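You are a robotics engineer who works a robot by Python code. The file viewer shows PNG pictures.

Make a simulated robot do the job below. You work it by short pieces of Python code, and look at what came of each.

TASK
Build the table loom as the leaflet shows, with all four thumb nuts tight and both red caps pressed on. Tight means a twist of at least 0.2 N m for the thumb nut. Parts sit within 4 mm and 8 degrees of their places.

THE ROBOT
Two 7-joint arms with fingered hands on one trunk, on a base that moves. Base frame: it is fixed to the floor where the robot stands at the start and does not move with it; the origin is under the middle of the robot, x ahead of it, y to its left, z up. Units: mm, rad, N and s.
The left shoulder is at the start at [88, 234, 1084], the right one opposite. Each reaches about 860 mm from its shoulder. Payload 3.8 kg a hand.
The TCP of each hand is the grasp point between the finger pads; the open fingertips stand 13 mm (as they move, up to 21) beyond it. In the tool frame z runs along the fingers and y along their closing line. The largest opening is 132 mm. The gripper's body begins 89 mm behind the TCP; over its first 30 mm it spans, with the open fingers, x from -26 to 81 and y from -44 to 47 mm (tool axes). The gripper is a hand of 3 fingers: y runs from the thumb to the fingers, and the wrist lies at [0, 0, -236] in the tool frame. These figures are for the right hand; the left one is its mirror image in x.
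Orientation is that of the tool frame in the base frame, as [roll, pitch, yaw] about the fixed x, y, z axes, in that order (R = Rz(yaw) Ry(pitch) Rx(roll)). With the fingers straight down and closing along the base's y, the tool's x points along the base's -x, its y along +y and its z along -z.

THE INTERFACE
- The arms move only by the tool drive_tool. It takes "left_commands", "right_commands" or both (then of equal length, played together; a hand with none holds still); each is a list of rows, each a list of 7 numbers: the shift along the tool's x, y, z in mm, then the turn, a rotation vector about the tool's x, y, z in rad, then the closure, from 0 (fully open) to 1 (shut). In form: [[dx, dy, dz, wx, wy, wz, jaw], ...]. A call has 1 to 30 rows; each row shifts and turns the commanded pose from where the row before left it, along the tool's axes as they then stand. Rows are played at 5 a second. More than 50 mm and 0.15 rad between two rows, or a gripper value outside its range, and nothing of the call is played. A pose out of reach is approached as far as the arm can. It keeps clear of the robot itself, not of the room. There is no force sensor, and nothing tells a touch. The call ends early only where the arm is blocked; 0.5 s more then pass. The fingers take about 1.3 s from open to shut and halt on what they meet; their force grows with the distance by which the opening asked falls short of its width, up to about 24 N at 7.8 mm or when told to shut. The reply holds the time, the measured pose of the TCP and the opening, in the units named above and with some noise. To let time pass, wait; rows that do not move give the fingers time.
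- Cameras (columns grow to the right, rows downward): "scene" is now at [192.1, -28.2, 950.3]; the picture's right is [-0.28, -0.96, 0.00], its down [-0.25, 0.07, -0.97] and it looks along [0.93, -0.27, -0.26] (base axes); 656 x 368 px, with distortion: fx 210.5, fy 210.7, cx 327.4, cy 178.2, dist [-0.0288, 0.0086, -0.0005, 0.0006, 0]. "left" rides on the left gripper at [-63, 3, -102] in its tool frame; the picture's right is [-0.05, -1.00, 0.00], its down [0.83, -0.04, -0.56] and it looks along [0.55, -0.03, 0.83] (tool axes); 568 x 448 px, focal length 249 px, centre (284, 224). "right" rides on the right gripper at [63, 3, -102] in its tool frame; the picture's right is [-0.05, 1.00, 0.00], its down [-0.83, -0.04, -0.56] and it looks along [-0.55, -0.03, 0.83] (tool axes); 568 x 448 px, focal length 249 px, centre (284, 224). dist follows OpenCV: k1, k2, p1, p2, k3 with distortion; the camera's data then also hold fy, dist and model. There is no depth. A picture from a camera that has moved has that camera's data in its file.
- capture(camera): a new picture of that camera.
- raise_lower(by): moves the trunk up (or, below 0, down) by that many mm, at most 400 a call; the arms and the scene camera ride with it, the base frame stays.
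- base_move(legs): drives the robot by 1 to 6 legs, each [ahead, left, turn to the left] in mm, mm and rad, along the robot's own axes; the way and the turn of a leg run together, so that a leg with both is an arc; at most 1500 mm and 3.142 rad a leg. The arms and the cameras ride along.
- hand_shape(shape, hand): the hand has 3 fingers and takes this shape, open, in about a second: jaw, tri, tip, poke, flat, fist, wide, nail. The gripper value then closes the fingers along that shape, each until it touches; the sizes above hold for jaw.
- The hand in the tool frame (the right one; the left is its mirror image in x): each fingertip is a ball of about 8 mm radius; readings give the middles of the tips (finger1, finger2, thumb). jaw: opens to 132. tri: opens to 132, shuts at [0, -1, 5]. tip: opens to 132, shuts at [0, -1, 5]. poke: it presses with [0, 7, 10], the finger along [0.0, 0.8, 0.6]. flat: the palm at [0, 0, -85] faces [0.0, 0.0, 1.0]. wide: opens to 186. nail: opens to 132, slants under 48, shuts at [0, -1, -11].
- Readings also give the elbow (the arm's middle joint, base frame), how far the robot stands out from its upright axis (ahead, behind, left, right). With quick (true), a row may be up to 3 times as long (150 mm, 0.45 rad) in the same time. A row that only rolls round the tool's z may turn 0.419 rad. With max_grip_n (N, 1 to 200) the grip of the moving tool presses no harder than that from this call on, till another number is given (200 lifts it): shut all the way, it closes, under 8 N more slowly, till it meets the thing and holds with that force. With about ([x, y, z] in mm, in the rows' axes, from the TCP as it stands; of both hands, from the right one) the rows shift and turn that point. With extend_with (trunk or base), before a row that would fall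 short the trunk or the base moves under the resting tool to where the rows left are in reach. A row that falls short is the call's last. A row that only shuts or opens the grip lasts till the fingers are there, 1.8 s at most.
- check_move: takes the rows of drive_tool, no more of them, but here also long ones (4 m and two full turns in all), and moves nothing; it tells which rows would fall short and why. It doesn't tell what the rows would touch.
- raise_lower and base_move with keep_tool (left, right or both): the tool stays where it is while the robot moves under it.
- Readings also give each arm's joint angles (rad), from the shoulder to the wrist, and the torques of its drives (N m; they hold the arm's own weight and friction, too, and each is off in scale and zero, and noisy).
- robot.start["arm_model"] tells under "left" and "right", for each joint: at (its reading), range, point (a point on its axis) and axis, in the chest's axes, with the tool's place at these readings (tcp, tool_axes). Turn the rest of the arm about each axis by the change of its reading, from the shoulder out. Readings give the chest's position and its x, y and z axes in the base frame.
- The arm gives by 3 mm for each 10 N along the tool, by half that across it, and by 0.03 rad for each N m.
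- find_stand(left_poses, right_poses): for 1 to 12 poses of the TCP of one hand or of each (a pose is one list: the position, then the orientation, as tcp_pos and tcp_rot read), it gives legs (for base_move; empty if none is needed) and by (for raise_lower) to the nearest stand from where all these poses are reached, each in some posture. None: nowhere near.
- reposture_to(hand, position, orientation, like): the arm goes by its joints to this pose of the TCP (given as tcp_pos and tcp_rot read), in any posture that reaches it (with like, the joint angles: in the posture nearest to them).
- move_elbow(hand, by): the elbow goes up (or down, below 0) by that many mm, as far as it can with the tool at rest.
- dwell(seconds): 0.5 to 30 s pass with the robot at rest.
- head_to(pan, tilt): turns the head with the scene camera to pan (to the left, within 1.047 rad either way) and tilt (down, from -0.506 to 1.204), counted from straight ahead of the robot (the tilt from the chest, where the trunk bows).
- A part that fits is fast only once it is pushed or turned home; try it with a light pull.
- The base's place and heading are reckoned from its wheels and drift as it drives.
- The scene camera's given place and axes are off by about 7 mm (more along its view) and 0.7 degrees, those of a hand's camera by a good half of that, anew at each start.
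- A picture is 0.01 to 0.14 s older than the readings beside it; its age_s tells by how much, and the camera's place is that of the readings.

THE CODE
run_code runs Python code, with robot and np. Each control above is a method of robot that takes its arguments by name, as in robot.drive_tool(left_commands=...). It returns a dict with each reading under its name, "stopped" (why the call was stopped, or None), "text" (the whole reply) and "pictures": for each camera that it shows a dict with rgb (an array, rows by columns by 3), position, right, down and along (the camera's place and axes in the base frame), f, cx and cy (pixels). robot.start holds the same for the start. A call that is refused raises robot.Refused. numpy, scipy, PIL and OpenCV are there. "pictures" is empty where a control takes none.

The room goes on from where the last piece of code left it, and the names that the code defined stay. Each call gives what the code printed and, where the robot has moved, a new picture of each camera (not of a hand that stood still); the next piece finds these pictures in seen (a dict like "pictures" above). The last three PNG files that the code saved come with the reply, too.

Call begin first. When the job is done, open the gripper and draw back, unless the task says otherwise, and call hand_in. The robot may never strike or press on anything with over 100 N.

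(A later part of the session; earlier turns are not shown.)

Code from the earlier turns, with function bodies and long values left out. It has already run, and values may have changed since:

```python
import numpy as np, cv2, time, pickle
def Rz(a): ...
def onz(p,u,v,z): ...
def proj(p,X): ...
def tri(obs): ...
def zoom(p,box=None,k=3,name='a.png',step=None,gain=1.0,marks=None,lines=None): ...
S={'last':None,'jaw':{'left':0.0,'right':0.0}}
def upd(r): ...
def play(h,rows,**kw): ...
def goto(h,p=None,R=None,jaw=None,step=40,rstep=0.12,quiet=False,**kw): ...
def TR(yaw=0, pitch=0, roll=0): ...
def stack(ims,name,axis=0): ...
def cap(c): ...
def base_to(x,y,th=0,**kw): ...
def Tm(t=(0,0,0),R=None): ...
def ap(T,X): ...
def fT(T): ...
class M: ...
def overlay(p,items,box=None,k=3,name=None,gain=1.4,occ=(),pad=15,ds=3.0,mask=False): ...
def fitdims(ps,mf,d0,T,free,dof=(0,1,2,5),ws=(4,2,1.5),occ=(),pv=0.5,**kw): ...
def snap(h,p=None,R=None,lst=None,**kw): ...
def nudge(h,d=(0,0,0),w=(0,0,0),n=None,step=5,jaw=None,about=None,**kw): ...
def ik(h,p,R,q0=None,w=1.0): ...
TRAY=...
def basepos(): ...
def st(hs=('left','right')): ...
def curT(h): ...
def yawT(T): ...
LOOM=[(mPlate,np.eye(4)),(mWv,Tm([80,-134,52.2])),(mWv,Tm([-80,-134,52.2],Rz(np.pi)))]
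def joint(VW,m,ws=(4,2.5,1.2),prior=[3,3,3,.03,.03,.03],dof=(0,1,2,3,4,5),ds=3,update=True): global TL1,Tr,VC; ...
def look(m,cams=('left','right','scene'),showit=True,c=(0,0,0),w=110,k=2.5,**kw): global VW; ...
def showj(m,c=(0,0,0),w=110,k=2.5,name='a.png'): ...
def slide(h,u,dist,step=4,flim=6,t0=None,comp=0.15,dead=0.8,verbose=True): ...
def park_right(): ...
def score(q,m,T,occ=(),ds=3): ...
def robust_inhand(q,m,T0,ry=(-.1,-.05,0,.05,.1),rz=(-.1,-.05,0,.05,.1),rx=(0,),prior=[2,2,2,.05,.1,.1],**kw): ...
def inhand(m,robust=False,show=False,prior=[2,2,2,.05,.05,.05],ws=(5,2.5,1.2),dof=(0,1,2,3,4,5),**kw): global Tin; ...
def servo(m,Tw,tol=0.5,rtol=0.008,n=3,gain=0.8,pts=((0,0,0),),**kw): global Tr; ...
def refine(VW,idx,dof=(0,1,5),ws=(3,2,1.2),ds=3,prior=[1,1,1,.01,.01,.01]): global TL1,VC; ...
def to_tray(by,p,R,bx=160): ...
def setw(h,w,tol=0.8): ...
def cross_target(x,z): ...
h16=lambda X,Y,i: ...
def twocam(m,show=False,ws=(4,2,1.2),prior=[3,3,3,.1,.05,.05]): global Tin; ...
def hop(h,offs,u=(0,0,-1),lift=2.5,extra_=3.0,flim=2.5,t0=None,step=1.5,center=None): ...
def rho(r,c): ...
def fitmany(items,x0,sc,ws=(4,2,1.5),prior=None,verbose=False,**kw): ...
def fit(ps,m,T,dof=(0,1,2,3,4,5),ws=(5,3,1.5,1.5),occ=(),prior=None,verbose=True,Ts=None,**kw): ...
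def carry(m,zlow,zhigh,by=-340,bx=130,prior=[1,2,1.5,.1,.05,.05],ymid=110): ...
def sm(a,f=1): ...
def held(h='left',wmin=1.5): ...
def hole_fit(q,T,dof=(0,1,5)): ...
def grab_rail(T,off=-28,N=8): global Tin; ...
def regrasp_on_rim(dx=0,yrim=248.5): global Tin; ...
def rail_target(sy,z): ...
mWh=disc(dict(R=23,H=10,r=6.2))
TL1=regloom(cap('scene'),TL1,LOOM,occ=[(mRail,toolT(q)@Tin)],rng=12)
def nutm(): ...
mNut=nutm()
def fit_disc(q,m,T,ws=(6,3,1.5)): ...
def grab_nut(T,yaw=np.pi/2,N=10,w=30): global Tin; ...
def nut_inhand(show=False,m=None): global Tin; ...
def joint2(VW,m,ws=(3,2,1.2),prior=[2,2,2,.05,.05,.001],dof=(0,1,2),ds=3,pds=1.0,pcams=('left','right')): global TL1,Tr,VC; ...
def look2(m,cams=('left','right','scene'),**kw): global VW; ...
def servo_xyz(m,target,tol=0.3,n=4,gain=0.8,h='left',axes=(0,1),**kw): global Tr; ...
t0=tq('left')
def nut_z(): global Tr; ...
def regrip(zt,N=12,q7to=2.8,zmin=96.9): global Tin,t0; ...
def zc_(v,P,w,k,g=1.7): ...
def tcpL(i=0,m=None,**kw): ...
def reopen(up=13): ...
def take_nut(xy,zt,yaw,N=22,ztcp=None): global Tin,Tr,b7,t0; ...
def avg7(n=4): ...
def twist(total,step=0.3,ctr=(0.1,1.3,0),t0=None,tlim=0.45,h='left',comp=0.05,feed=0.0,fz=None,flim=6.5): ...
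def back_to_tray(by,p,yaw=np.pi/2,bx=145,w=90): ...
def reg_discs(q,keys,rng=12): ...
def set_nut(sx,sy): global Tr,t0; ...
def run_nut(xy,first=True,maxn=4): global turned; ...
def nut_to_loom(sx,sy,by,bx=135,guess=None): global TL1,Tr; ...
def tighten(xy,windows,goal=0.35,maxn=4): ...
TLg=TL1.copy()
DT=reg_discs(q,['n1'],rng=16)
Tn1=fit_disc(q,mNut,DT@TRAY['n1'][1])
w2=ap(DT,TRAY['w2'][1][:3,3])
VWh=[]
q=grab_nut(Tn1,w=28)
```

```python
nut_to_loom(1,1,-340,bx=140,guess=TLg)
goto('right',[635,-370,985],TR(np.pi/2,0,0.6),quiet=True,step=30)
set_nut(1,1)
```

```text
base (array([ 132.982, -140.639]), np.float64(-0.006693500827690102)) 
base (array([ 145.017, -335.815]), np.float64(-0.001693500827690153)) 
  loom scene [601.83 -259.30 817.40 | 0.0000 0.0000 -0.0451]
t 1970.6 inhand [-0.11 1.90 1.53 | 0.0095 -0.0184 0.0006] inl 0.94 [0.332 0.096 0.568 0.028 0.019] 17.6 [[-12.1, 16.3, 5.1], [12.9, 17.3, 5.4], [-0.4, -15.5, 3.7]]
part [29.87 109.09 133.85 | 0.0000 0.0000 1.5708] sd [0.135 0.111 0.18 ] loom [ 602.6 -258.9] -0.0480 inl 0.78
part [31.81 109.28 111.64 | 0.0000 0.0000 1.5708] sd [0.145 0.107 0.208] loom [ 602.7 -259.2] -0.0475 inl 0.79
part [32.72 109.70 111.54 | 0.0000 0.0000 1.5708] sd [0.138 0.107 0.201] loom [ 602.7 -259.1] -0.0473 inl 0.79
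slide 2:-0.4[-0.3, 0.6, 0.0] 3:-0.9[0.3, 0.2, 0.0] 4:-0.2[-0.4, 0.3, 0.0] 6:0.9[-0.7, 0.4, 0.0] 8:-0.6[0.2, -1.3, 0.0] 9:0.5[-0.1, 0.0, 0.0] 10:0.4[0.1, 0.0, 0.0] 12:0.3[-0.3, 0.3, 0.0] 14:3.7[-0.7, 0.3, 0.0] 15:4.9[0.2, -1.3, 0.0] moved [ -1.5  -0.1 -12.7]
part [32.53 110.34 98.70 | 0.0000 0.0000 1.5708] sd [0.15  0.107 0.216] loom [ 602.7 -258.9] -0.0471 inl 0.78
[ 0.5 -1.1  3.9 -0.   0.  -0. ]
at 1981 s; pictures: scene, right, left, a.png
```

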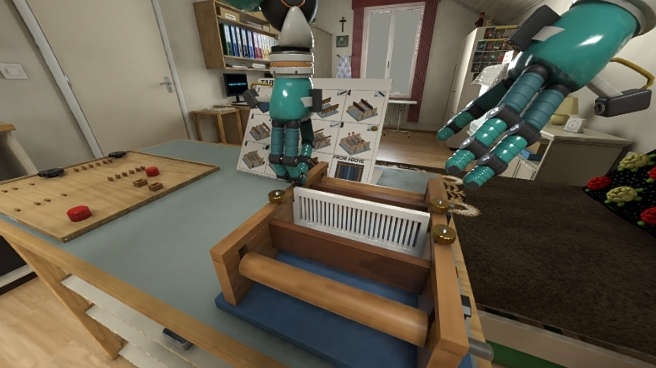

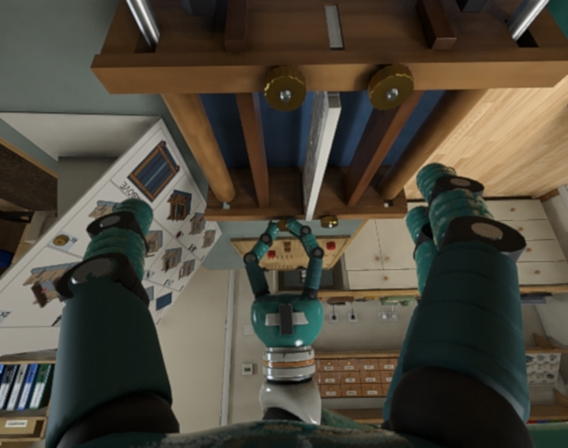

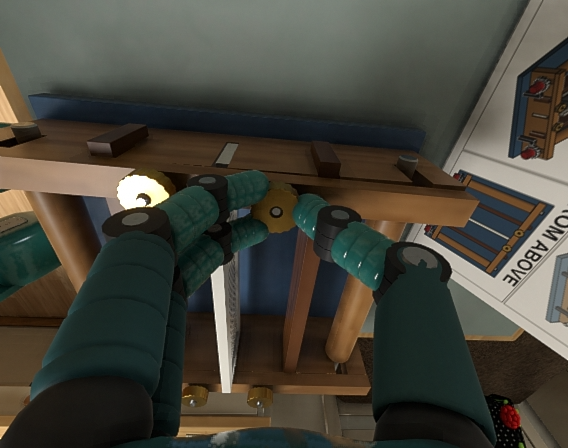

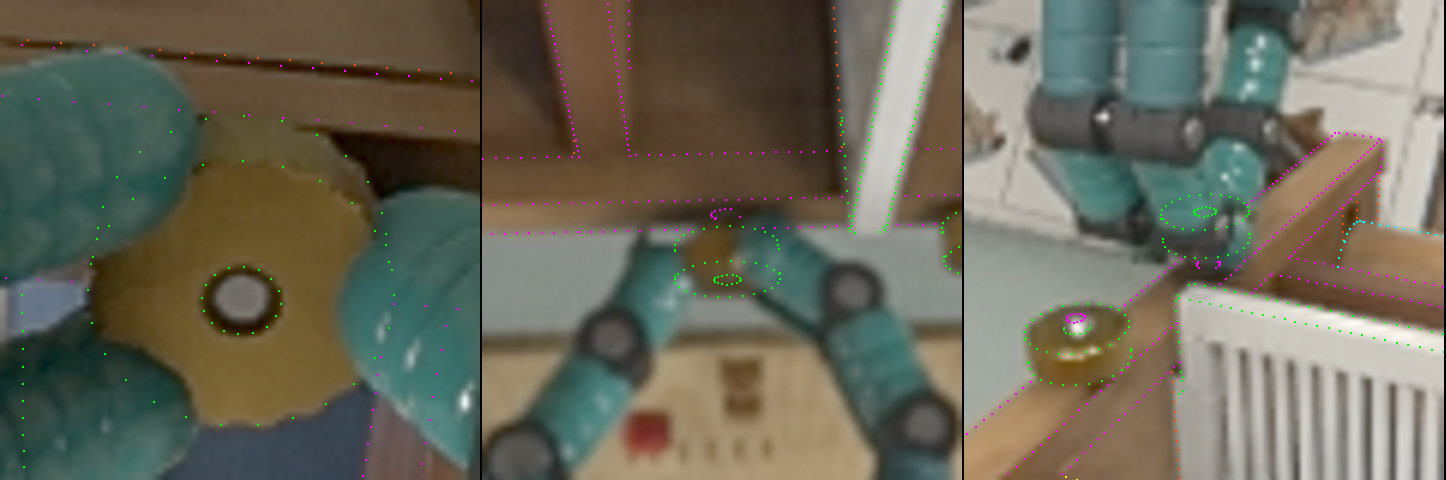

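```python
q=nut_inhand()
print(run_nut((32.5,110.2),maxn=4))
q=nut_inhand(True)
```

```text
t 1981.6 inhand [-0.31 1.30 1.37 | -0.0297 -0.0041 0.0003] inl 0.93 [0.397 0.091 0.7   0.03  0.022] 13.6 [[-11.2, 13.0, 4.6], [11.7, 13.8, 3.9], [0.9, -14.6, 4.5]]
twist 3.68 q7 -2.72 w 13.5 t7 [-2, -1, -5, -1, -1, 0, 0, -1, -1] Fxy [1, 2, 3, 3, 3, 4, 2, 2, 2] Fz [2, 5, 3, 2, 3, 3, 3, 3, 3]
part [31.94 110.27 98.80 | 0.0000 0.0000 1.5708] sd [0.1   0.156 0.257] loom [ 601.9 -258.8] -0.0475 inl 0.78
take shift [ -0.3   1.8 -10.7] tilt [0.024 0.002]
grip left 1.0 w 16.2 [[-12.2, 14.8, 4.7], [11.7, 16.9, 4.4], [0.4, -16.0, 3.6]] 
base7 [-0.15 -0.14 -0.1  -0.08] F before/after [ 0.3 -0.3 -0.7] [ 0.5 -0.7 -1.5]
twist 5.45 q7 -2.75 w 16.1 t7 [-3, -4, -5, -5, -5, -6, -3, -5, -2, 4, -5, -3, -5] Fxy [2, 5, 4, 5, 4, 4, 3, 5, 5, 3, 3, 2, 1] Fz [-1, -3, -2, -4, -3, -6, -7, -7, -6, -6, -6, -6, -6]
turned 9.1
part [32.35 110.52 96.98 | 0.0000 0.0000 1.5708] sd [0.109 0.124 0.23 ] loom [ 602.4 -258.8] -0.0487 inl 0.76
take shift [  0.    1.8 -14.4] tilt [-0.008  0.001]
grip left 1.0 w 16.3 [[-12.3, 15.4, 5.1], [12.6, 16.7, 4.6], [-0.5, -15.9, 4.4]] 
base7 [-0.13 -0.12 -0.06 -0.05] F before/after [-0.6  0.3  1.3] [-0.6 -1.   1.5]
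twist 5.45 q7 -2.71 w 15.4 t7 [1, -5, -5, -1, -5, -7, -5, -3, -5, -7, -7, -7, -7] Fxy [1, 1, 0, 1, 1, 2, 4, 3, 3, 3, 4, 2, 4] Fz [0, 0, 0, -2, 0, 0, -1, 0, 0, -1, -2, -4, -5]
turned 14.6
part [32.24 110.66 96.31 | 0.0000 0.0000 1.5708] sd [0.107 0.162 0.318] loom [ 602.6 -258.5] -0.0479 inl 0.76
take shift [  0.2   1.2 -13.6] tilt [0.004 0.   ]
grip left 1.0 w 15.4 [[-11.9, 14.8, 4.3], [12.2, 14.2, 4.7], [-0.2, -16.2, 4.0]] 
base7 [-0.15 -0.12 -0.09 -0.16] F before/after [ 0.1  0.2 -0.6] [ 0.  -0.4  0.5]
twist 5.45 q7 -2.73 w 15.3 t7 [-7, -3, 0, -1, 5, -3, -1, -3, -2, -5, -5, 9, -5] Fxy [4, 1, 3, 3, 3, 3, 3, 3, 3, 4, 1, 2, 1] Fz [0, 0, -3, -1, -2, -1, 0, -2, -1, -2, 0, -8, -8]
turned 20.0
part [32.51 110.51 95.35 | 0.0000 0.0000 1.5708] sd [0.112 0.139 0.251] loom [ 602.7 -258.6] -0.0481 inl 0.77
take shift [  0.5   2.5 -14.5] tilt [0.    0.001]
grip left 1.0 w 15.1 [[-11.6, 13.7, 4.9], [12.5, 15.0, 4.9], [-0.6, -16.3, 5.1]] 
base7 [-0.14 -0.04 -0.07 -0.14] F before/after [ 0.2 -0.1 -1.7] [ 0.4 -1.  -1. ]
twist 5.45 q7 -2.73 w 15.2 t7 [-7, -8, -7, -4, -7, 1, -8, -4, -7, -8, -7, -5, -7, 2, -7, -7, -5, 2, -1, -6, 3, -7, -6, -5, -5, -6, -4, -6, -5, -6, -6, 1, -4, -5, -7, -6, -10] Fxy [1, 2, 1, 3, 3, 3, 3, 2, 1, 1, 2, 1, 3, 3, 1, 3, 1, 0, 3, 1, 1, 0, 1, 1, 1, 2, 1, 0, 1, 1, 1, 1, 3, 3, 3, 1, 0] Fz [-1, 0, 0, -1, -1, -1, 0, -3, -1, -4, -3, -4, -2, -2, 0, -1, 0, -1, -2, -4, -3, -2, -1, -2, -3, -2, -1, -1, -2, -3, -2, -5, -4, -7, -5, -5, -5]
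turned 25.5
False
t 2087.4 inhand [0.04 1.37 1.99 | 0.0133 -0.0580 0.0000] inl 0.85 [0.432 0.138 0.821 0.033 0.019] 14.5 [[-11.8, 14.0, 4.9], [11.6, 15.0, 4.5], [0.1, -15.2, 2.7]]
at 2087 s; pictures: scene, left, b.png
```

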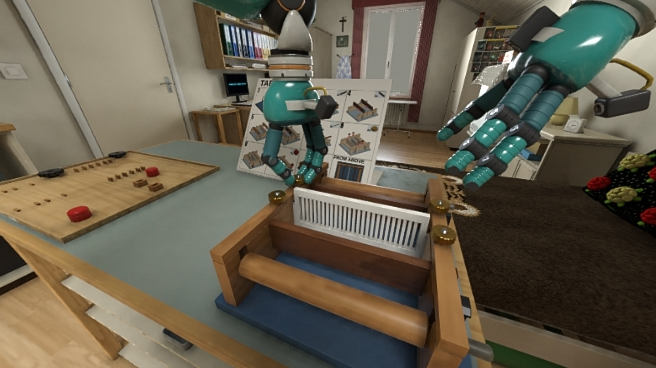

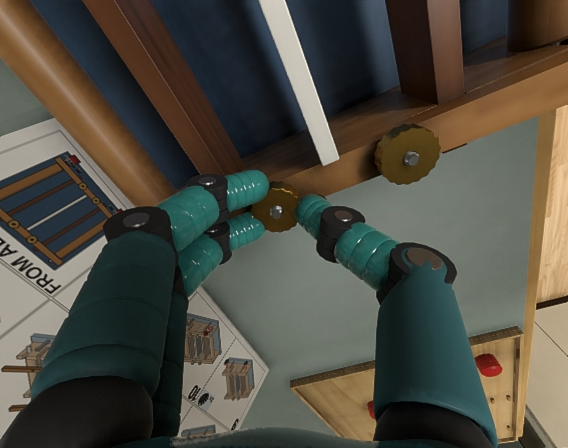

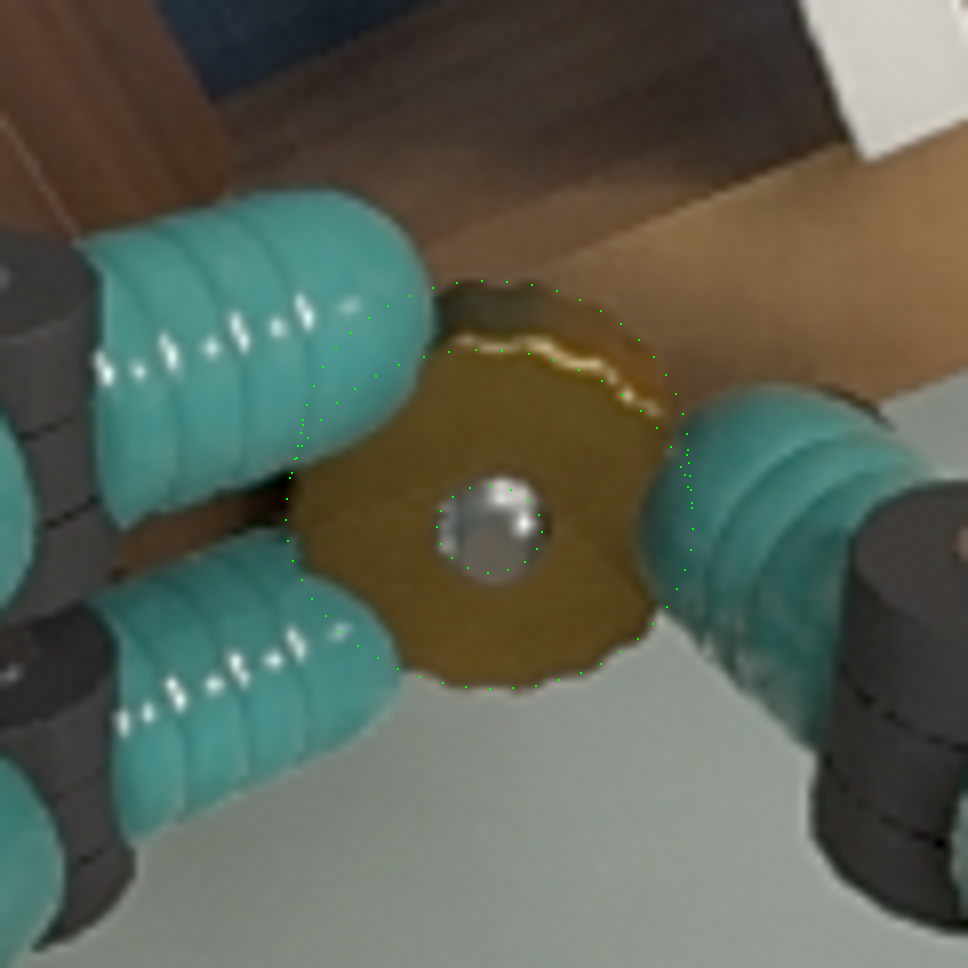

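```python
print(tighten((32.4,110.3),[(0.8,1.5)]))
q=nut_inhand(True); a=avg7(3); play('left',[[0,0,0,0,0,0,1-27/132.]]*2); b=avg7(3); print(a,b,a.mean()-b.mean())
```

```text
part [32.38 110.02 94.03 | 0.0000 0.0000 1.5708] sd [0.107 0.095 0.202] loom [ 602.8 -259.7] -0.0462 inl 0.80
take shift [  2.2  -1.7 -14.5] tilt [ 0.001 -0.001]
grip left 1.0 w 16.6 [[-11.6, 16.5, 4.9], [12.4, 14.3, 4.4], [-0.2, -16.5, 4.0]] 
base7 [-0.15 -0.11 -0.1  -0.07] F before/after [-0.8  0.4  2.6] [-0.6  0.2  0.1]
twist 1.50 q7 -1.33 w 14.0 t7 [-12, -9, -9, -9, -9, -13, -12, -12, -8, -17, -18, -24, -24, -27, -20] Fxy [1, 2, 1, 2, 2, 3, 4, 3, 5, 1, 3, 4, 3, 3, 2] Fz [-3, -4, -5, -4, -4, -4, -2, -1, -2, -2, -3, -1, -1, -1, -4]
part [32.38 110.24 93.94 | 0.0000 0.0000 1.5708] sd [0.102 0.093 0.194] loom [ 602.8 -258.8] -0.0467 inl 0.80
take shift [  2.7   0.3 -13.6] tilt [-0.003  0.002]
grip left 1.0 w 15.6 [[-12.1, 14.7, 5.5], [11.1, 14.3, 5.1], [0.0, -16.6, 2.4]] 
base7 [-0.15 -0.07 -0.08 -0.15] F before/after [-0.4  0.5  1.3] [-0.5  1.3 -0.6]
twist 0.90 q7 -0.73 w 15.3 t7 [-17, -16, -26, -29, -28, -29, -26, -20, -22] Fxy [0, 0, 1, 1, 1, 2, 4, 6, 7] Fz [-1, -2, -1, 0, -3, -1, -1, -3, -3]
held [-0.198 -0.208 -0.218]
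part [32.36 110.08 93.77 | 0.0000 0.0000 1.5708] sd [0.103 0.092 0.185] loom [ 602.8 -259.6] -0.0476 inl 0.79
take shift [  2.6   0.9 -12.4] tilt [ 0.001 -0.002]
grip left 1.0 w 16.1 [[-12.7, 16.2, 4.7], [11.9, 14.9, 5.3], [0.7, -16.4, 3.4]] 
base7 [-0.15 -0.08 -0.11 -0.12] F before/after [-0.4 -0.2  0.1] [-0.5 -1.  -0.7]
twist 0.90 q7 -0.73 w 13.6 t7 [4, -11, -18, -20, -24, -32, -34, -32, -38] Fxy [2, 2, 2, 2, 4, 4, 4, 3, 4] Fz [-4, -5, -2, -1, -2, -1, -2, -3, -1]
held [-0.355 -0.325 -0.325]
True
t 2133.2 inhand [-1.20 1.94 2.58 | 0.0036 -0.0180 0.0000] inl 0.89 [0.352 0.1   0.661 0.027 0.017] 13.8 [[-12.0, 16.0, 5.4], [11.9, 10.0, 4.3], [-0.5, -13.2, 3.3]]
[-0.44 -0.45 -0.45] [-0.08 -0.11 -0.09] -0.3533333333333334
at 2138 s; pictures: scene, left, b.png
```

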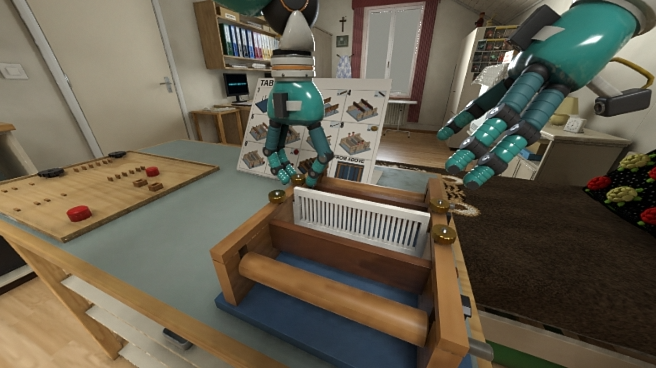

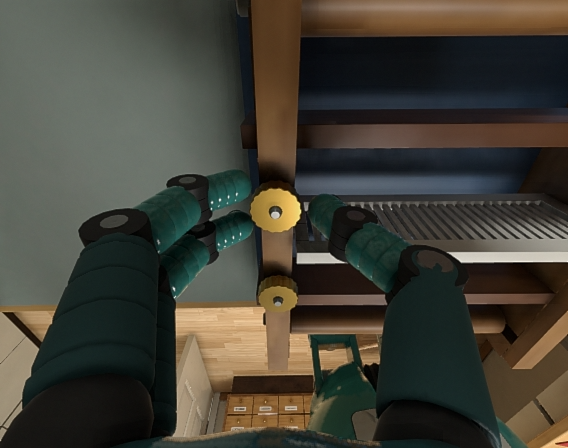

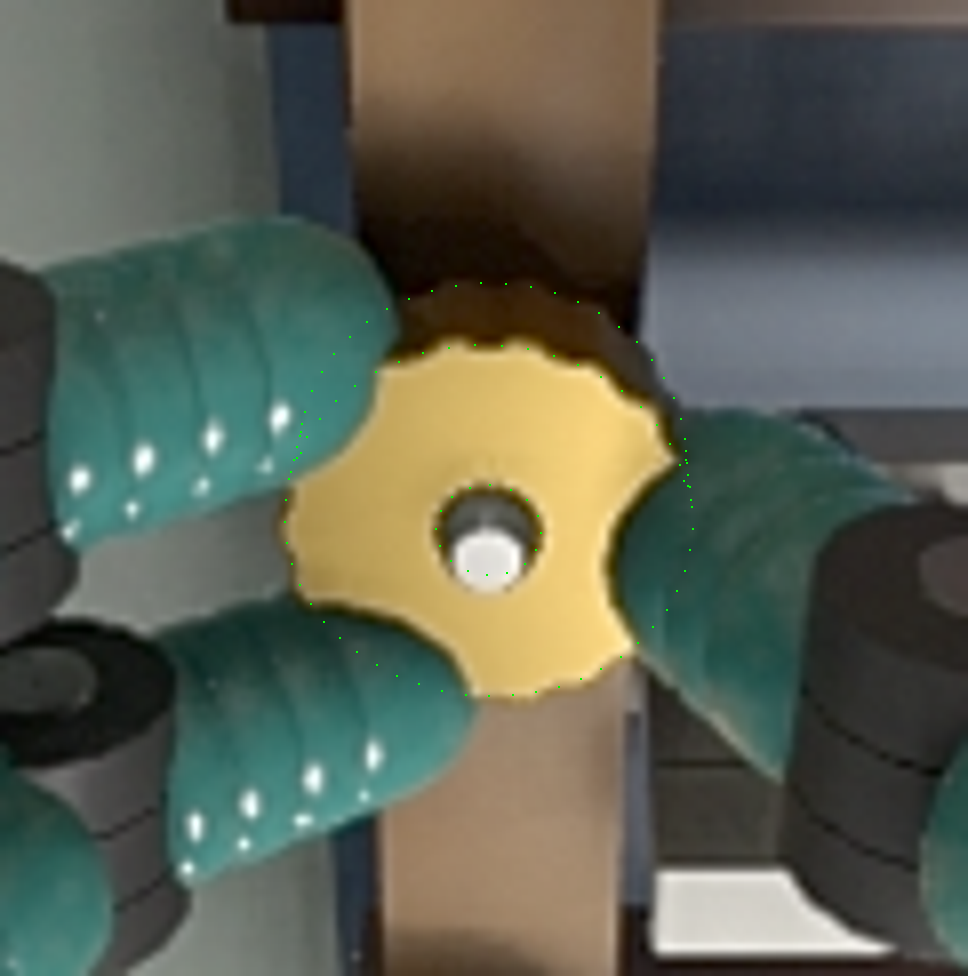

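```python
def final_check(xy,y0=0.25,ln=0.48,goal=0.42):
    take_nut(xy,94.5,y0+yawT(TL1),N=24,ztcp=95.0)
    L=twist(ln,step=0.06,t0=t0,tlim=goal,comp=0.03)
    a=avg7(3); q=nut_inhand(); play('left',[[0,0,0,0,0,0,1-27/132.]]*2); b=avg7(3); print(a,b,'held %.3f'%(a.mean()-b.mean())); nudge('left',(0,0,20),step=7); return q
nudge('left',(0,0,15),step=7)
qa=final_check((32.4,110.2))
LOOM.append((mNut,Tm([32.3,110.2,94.5],Rz(np.pi/2)))); keep=LOOM.pop(-2)
nudge('left',TL1[:3,:3]@[-64,0,0],step=12)
qb=final_check((-31.7,110.1)); LOOM.append(keep)
stack([zoom(v,(215,150,335,270),6,None,gain=1.6) for v in (qa,qb)],'b.png',1)
```

```text
part [32.10 110.00 93.99 | 0.0000 0.0000 1.5708] sd [0.082 0.118 0.205] loom [ 602.7 -259.5] -0.0471 inl 0.77
take shift [  1.1   0.4 -17.3] tilt [ 0.002 -0.   ]
grip left 1.0 w 14.5 [[-12.1, 15.2, 5.0], [12.3, 16.3, 5.5], [0.2, -16.0, 4.3]] 
base7 [-0.14 -0.1  -0.1  -0.13] F before/after [-0.4 -0.4 -0.9] [ 0.7 -0.1  0.4]
twist 0.48 q7 -0.91 w 13.8 t7 [8, -4, -17, -27, -39, -38, -39, -47] Fxy [1, 2, 1, 4, 2, 4, 4, 5] Fz [0, -1, -1, 0, -1, -1, 0, 0]
t 2150.1 inhand [-0.34 2.02 1.34 | 0.0191 -0.0273 0.0000] inl 0.83 [0.351 0.102 0.66  0.027 0.016] 13.8 [[-13.1, 15.6, 4.7], [11.8, 13.3, 5.7], [0.1, -15.3, 4.0]]
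[-0.55 -0.55 -0.55] [-0.09 -0.1  -0.09] held -0.457
part [-31.57 109.85 94.64 | 0.0000 0.0000 1.5708] sd [0.08  0.109 0.202] loom [ 603.5 -259.2] -0.0486 inl 0.76
take shift [  0.6  -0.7 -19.6] tilt [-0.003 -0.002]
grip left 1.0 w 17.9 [[-11.6, 14.2, 3.2], [12.4, 17.5, 4.5], [0.1, -16.0, 3.3]] 
base7 [-0.14 -0.12 -0.09 -0.04] F before/after [-0.  -0.2  0.7] [ 0.5  0.1 -1.3]
twist 0.48 q7 -0.72 w 16.5 t7 [11, 4, -9, -15, -12, -22, -24, -35] Fxy [1, 1, 2, 0, 2, 4, 4, 5] Fz [0, 0, 0, 1, -3, -4, -5, -3]
t 2167.3 inhand [-0.79 1.70 2.00 | 0.0365 -0.0128 0.0000] inl 0.81 [0.338 0.094 0.641 0.027 0.016] 16.5 [[-12.1, 16.2, 4.5], [11.3, 13.3, 4.4], [0.1, -15.1, 3.0]]
[-0.49 -0.49 -0.48] [-0.1  -0.12 -0.08] held -0.387
at 2172 s; pictures: scene, left, b.png
```

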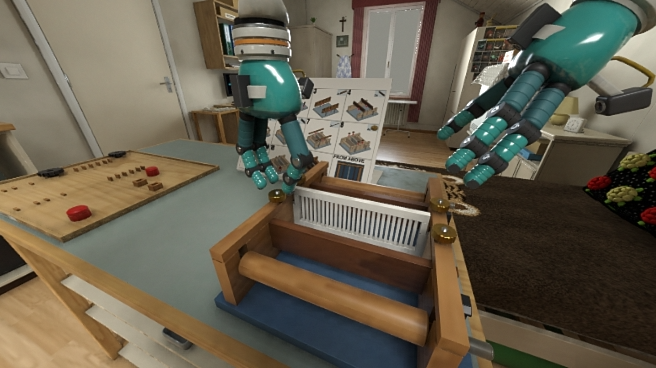

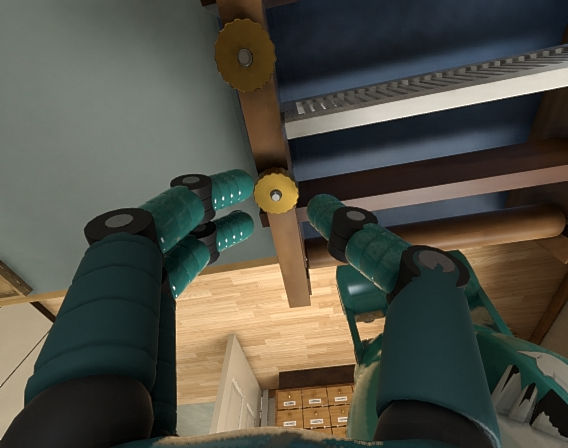

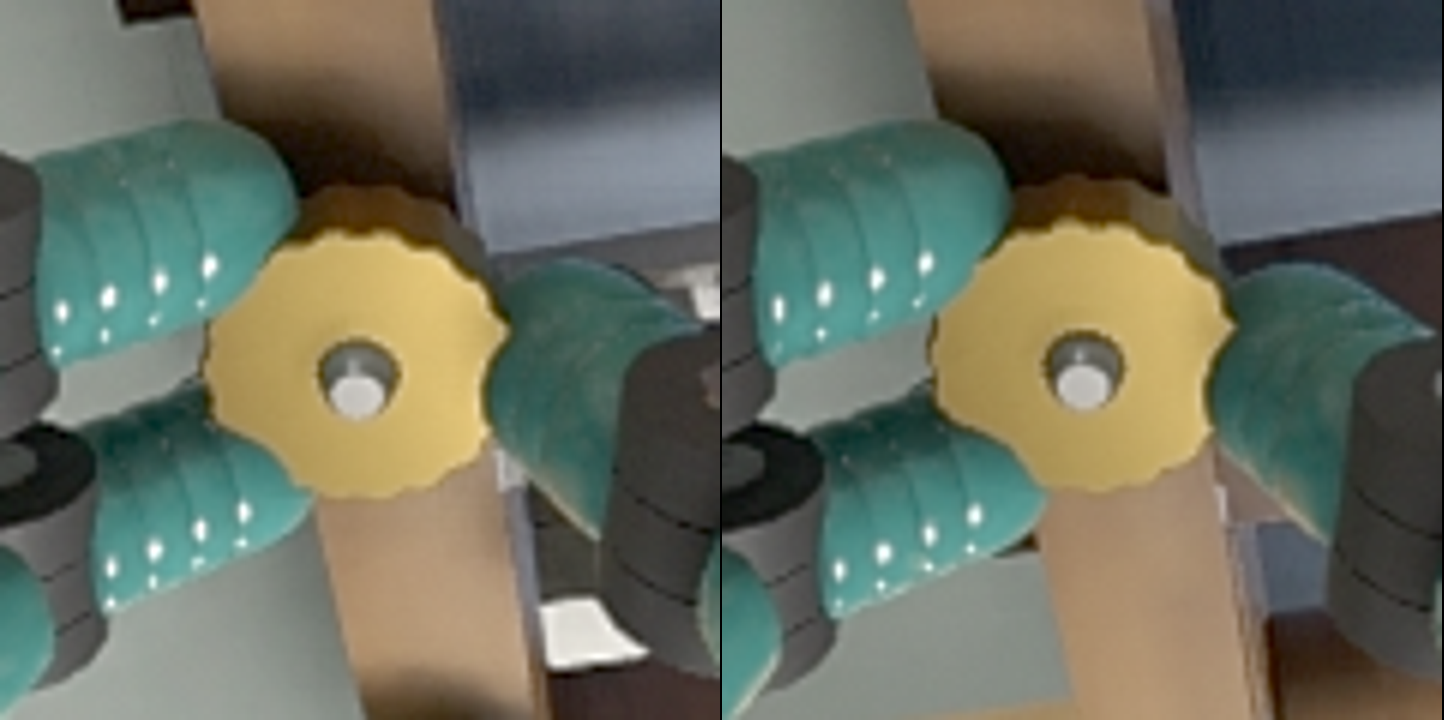

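```python
nudge('left',(0,0,50),step=12)
v=VWh[0]; o=np.round(proj(v,w2-[0,0,5])-55)
f=lambda u,w:onz(v,o[0]+u/6-.5,o[1]+w/6-.5,822)
c=f(348,298); tips=[(397,22),(497,70),(575,172),(592,283),(563,393),(497,477),(407,523),(310,528),(217,492),(143,417),(107,315),(120,197),(180,100),(280,30)]
roots=[(378,70),(468,103),(535,180),(557,277),(545,367),(485,442),(408,487),(322,497),(245,468),(180,405),(145,315),(150,222),(203,130),(280,85)]
pt=np.array([f(*a)-c for a in tips]); pr_=np.array([f(*a)-c for a in roots]); at=np.arctan2(pt[:,1],pt[:,0]); ar=np.arctan2(pr_[:,1],pr_[:,0])
print(c,np.linalg.norm(pt,axis=1).mean(),np.linalg.norm(pr_,axis=1).mean(),np.angle(np.exp(1j*(ar-at))).mean(),np.angle(np.exp(14j*at).mean())/14, np.diff(at)[:3])
def wheel(d):
    m=M(); N=14; P=[]
    for k in range(N):
        a=2*np.pi*k/N; P+=[(d['Rt']*np.cos(a),d['Rt']*np.sin(a)),(d['Rr']*np.cos(a+d['dl']),d['Rr']*np.sin(a+d['dl']))]
    m.poly([(*p,0) for p in P],'t')
    for p in P[::2]: m.line((*p,0),(*p,-d['t']),'v')
    m.poly([(*p,-d['t']) for p in P],'b')
    m.addcyl((0,0,-d['t']),(0,0,0),(d['Rt']+d['Rr'])/2-0.8,'w',sil=False); m.circle((0,0,0),(0,0,1),d['r'],'h')
    m.addcyl((0,0,-d['H']),(0,0,-d['t']),d['Rh'],'k'); m.circle((0,0,-d['H']),(0,0,1),d['Rh'],'kb')
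    return m
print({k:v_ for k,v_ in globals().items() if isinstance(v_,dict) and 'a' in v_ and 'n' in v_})
for x in (484,720):
    for yw in (0.5,-0.5):
        print(x,yw,ik('right',[x,-410,863],TR(yw,0,np.pi/2)))
st()
```

```text
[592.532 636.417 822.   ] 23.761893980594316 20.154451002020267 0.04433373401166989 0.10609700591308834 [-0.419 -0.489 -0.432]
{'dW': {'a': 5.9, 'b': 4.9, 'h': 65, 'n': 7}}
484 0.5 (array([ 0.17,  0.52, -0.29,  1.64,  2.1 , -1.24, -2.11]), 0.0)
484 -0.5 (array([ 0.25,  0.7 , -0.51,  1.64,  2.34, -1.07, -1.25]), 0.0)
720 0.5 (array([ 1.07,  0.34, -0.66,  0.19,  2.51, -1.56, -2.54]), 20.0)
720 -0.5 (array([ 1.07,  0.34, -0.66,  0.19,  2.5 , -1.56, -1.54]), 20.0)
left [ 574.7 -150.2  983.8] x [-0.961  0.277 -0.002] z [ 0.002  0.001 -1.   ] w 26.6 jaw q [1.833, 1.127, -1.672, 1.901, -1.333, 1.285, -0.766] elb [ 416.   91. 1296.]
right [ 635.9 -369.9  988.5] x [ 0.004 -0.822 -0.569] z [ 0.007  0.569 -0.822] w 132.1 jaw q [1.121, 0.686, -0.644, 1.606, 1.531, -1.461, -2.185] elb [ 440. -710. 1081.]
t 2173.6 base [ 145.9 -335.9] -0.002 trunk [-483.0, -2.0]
at 2174 s; pictures: scene, left
```

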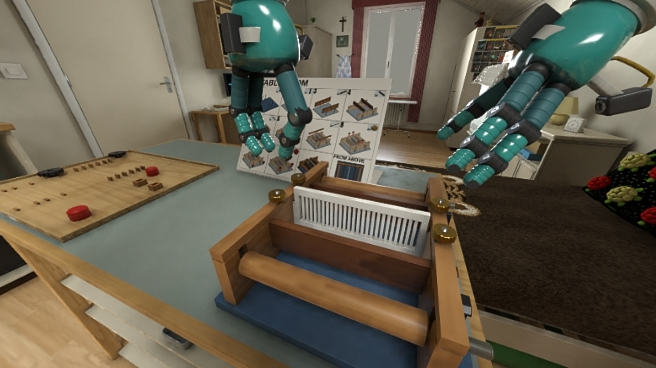

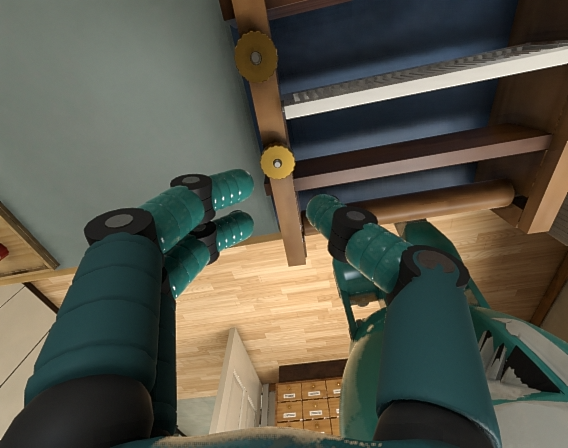

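```python
TLg=TL1.copy()
def park_left():
    b=basepos()[0]; goto('left',[b[0]+340,b[1]+230,1080],TR(np.pi/2,0,-0.2),quiet=True,step=30)
park_left(); b=basepos()[0]
goto('right',[b[0]+420,b[1]-200,1010],TR(np.pi/2,0,0),quiet=True,step=30)
base_to(140,300); upd(robot.head_to(pan=1.04,tilt=0.45)); s1=cap('scene')
base_to(140,480); s2=cap('scene'); print(S['last']['stands out'] if 'stands out' in S['last'] else [ (k,v) for k,v in S['last'].items() if k.startswith('stands')])
stack([zoom(s1,k=1.8,name=None,step=50),zoom(s2,k=1.8,name=None,step=50)],'a.png')
```

```text
base (array([141.636, 301.399]), np.float64(-0.001693500827690153)) 
base (array([136.024, 481.133]), np.float64(0.0013064991723098496)) 
[505.0, 280.0, 577.0, 520.0]
at 2189 s; pictures: scene, right, left, a.png
```

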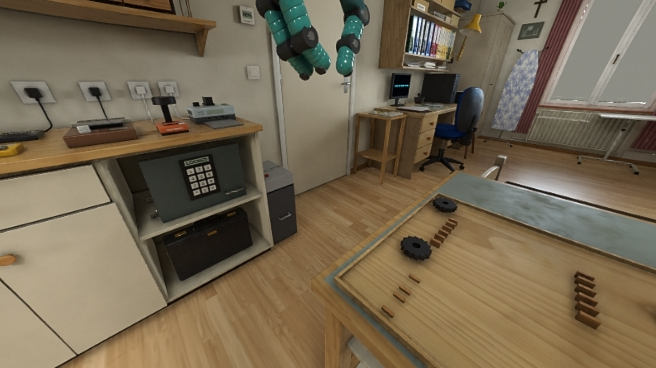

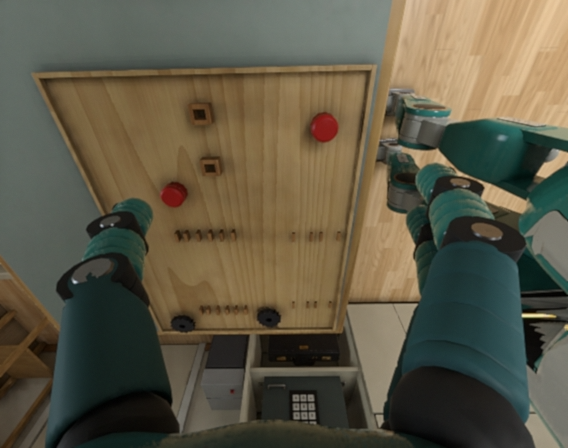

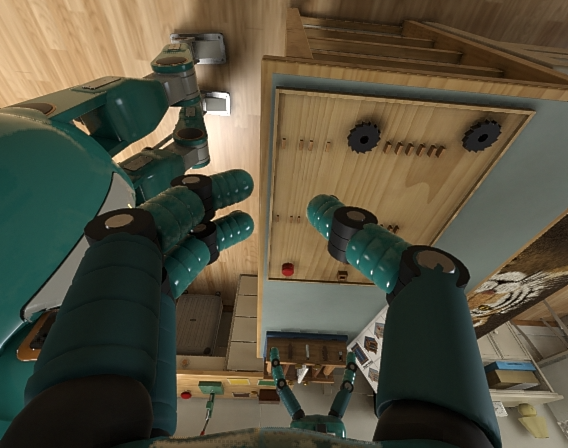

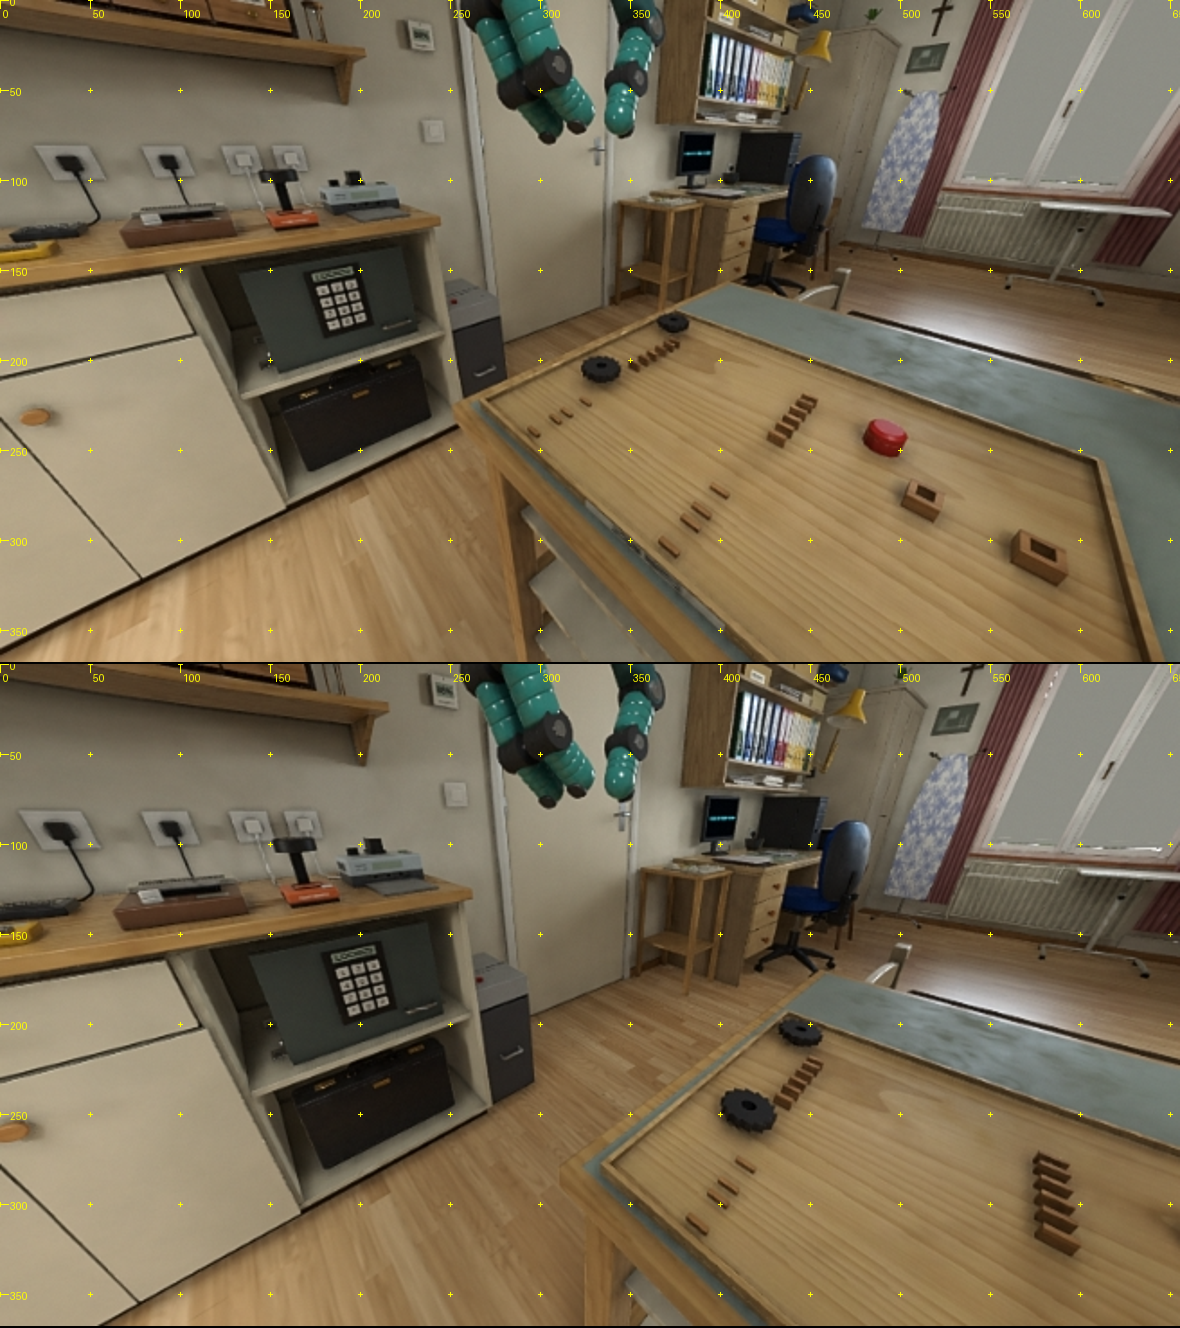

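```python
print(onz(s2,168,304,0),onz(s2,273,246,0),onz(s2,80,360,0), onz(s1,159,281,0))
print(tri([(s1,244,123),(s2,262,128)]))
dWh=dict(Rt=23.7,Rr=20.1,dl=0.044,r=6.4,t=10,H=17,Rh=10)
Tw_=Tm([592.5,636.4,822],Rz(0.106))
Tw_=fit(VWh,wheel(dWh),Tw_,dof=(0,1,2,5),prior=[3,3,3,1,1,.1],ws=(4,2.5,1.5),ds=1,mask=False)
dWh,Tw_,Vc=fitdims(VWh,wheel,dWh,Tw_,['Rt','Rr','r','t','H','Rh'],dof=(0,1,2,5),ws=(3,2,1.2),ds=1,pv=0.4,mask=False)
mWh=wheel(dWh)
stack([overlay(v,[(mWh,Tw_)],k=5,ds=1.5,pad=8,gain=2) for v in Vc],'a.png',1)
```

```text
[ 211.688 1621.352    0.   ] [ 836.33  1609.071    0.   ] [-101.041 1591.785    0.   ] [ 208.637 1639.385    0.   ]
(array([ 799.425, 1479.288,  846.177]), [array([ 0. , -0.2]), array([-0. ,  0.2])])
fit [592.65 636.28 822.59 | 0.0000 0.0000 0.1085] n 1436 inl 0.70 sd [0.025 0.042 0.053 0.002]
{'Rt': 23.84, 'Rr': 20.04, 'r': 6.28, 't': 9.66, 'H': 18.03, 'Rh': 10.33} [592.66 634.87 822.86 | 0.0000 0.0000 0.1081] med 0.20
at 2189 s; pictures: a.png
```

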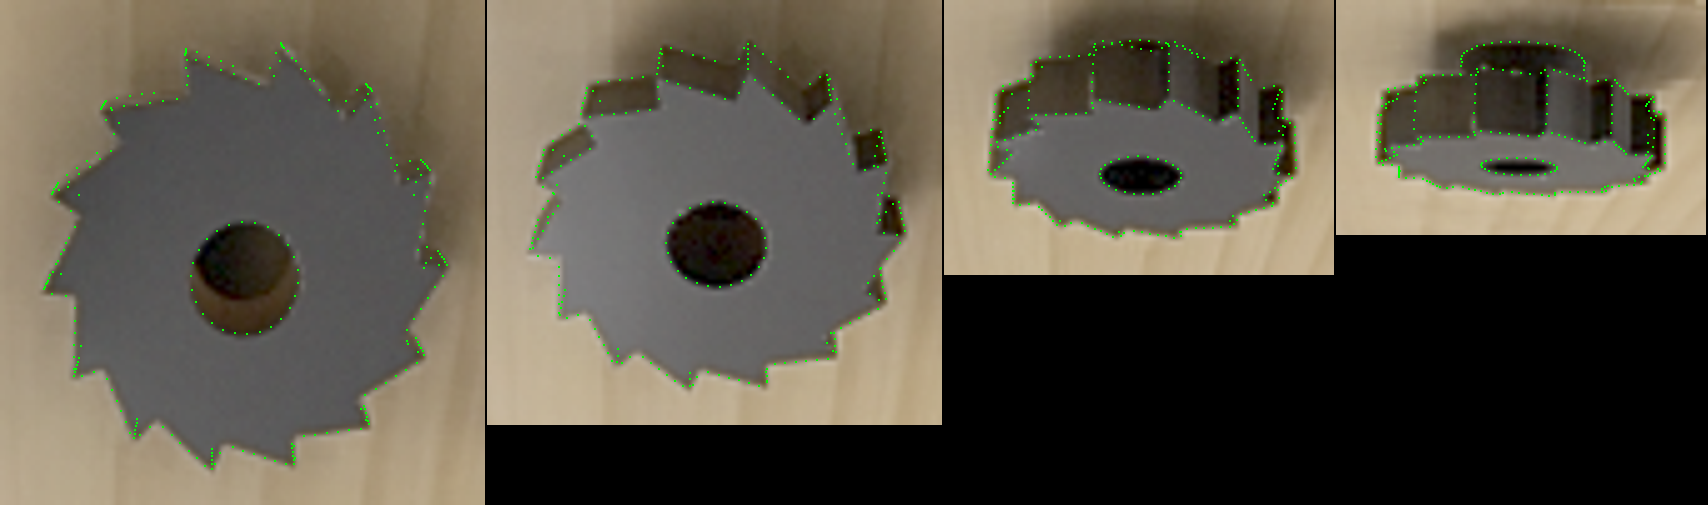

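```python
ZW=823.1
goto('right',[basepos()[0][0]+440,basepos()[0][1]-170,960],TR(0),quiet=True,step=30); setw('right',95)
upd(robot.head_to(pan=-0.3,tilt=0.55))
base_to(150,700); base_to(157,810)
q=snap('right',[745,650,900],TR(0,0.1)); st('right')
zoom(q,k=2,name='a.png',step=50)
```

```text
goto right [575.4 312.5 966.3] err [-0.6  1.4  6.3] [-0.004 -0.007  0.004] w 132.1
setw 96.8 [[12.6, 57.1, 4.5], [-11.6, 57.2, 4.7], [0.1, -58.6, 3.8]]
base (array([148.821, 699.953]), np.float64(0.01230649917230986)) 
base (array([162.371, 809.986]), np.float64(-0.0036935008276900994)) 
goto right [744.7 649.8 904.4] err [-0.3 -0.2  4.4] [-0.001  0.001 -0.001] w 96.8
right [744.4 649.6 904.4] x [-0.995  0.001 -0.101] z [ 0.101 -0.001 -0.995] w 96.8 jaw q [1.354, 0.668, -1.056, 1.194, 1.285, -1.525, -0.819] elb [ 482.  469. 1138.]
t 2204.4 base [162.4 810.4] -0.004 trunk [-483.0, -1.0]
at 2204 s; pictures: scene, right, left, a.png
```

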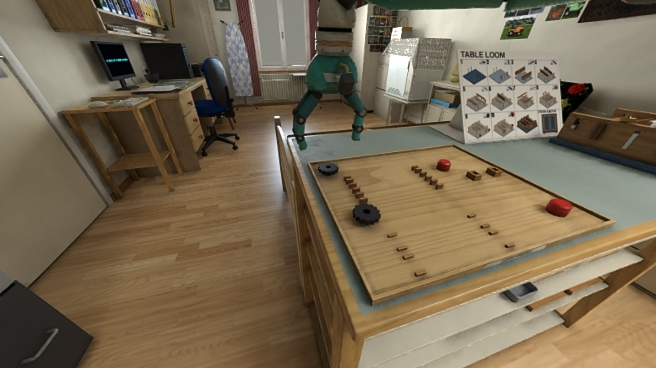

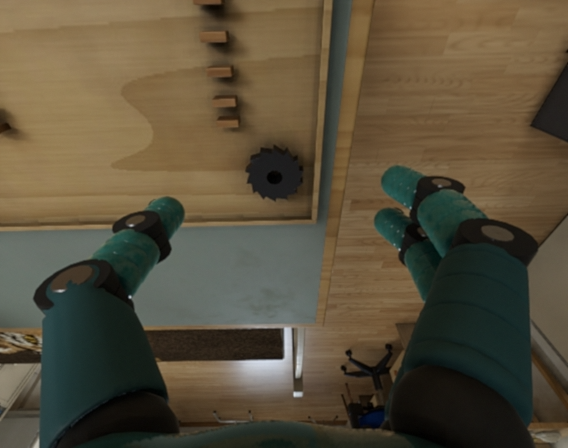

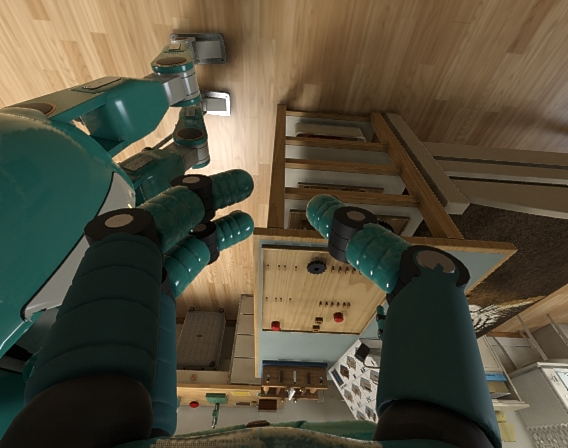

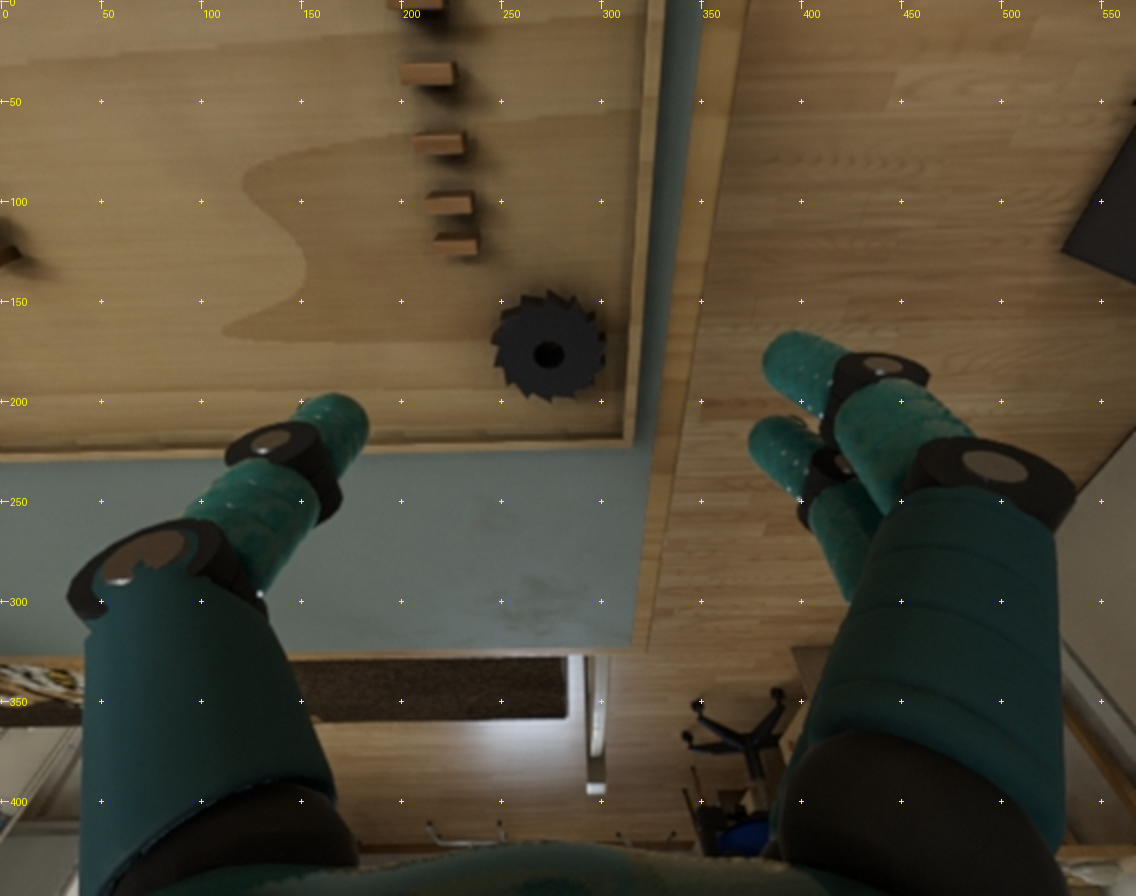

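```python
def fit_wheel(q,T,search=True,ws=(4,2,1.2),dof=(0,1,5),prior=[3,3,1,.03,.03,.1],F=None):
    Ts=None if F is None else [F]; F_=np.eye(4) if F is None else F; best=None
    for a in (np.arange(6)*2*np.pi/14/6 if search else [0]):
        Tt=fit(q,mWh,T@Tm(R=Rz(a)),dof=dof,prior=prior,ws=ws,ds=1.2,verbose=False,Ts=Ts); sc=score(q,mWh,F_@Tt,ds=1.2)
        if best is None or sc>best[0]: best=(sc,Tt,S['inl'])
    S['inl']=best[2]; return best[1]
Tw1=fit_wheel(q,Tm(onz(q,274,177,ZW))); print(fT(Tw1),S['inl'])
for uv in ((315,170),(311,219),(250,221),(238,122),(217,122)): print((onz(q,*uv,813.4)-Tw1[:3,3]).round(1))
overlay(q,[(mWh,Tw1)],k=6,ds=1.5,pad=25,name='a.png',gain=2)
for yw in (0.8,2.3,-2.4,1.57): print(yw,ik('right',[*Tw1[:2,3],823],TR(yw),q0=np.r_[S['last']['right_joint angles'][:6],np.clip(-0.8-yw,-2.9,2.9)]))
```

```text
[769.37 642.65 823.10 | 0.0000 0.0000 0.4101] 0.9344827586206896
[ 0.7 33.8 -9.7]
[52.8 31.2 -9.7]
[ 51.9 -27.9  -9.7]
[-41.3 -23.5  -9.7]
[-42.1 -38.8  -9.7]
0.8 (array([ 1.35,  0.43, -1.09,  0.67,  1.3 , -1.43, -1.91]), 0.0)
2.3 (array([ 1.5 ,  0.64, -1.6 ,  1.12,  1.57, -1.16, -3.  ]), 48.3)
-2.4 (array([ 1.35,  0.43, -1.09,  0.66,  1.3 , -1.43,  1.29]), 0.0)
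1.57 (array([ 1.35,  0.44, -1.09,  0.67,  1.3 , -1.43, -2.68]), 0.0)
at 2204 s; pictures: a.png
```

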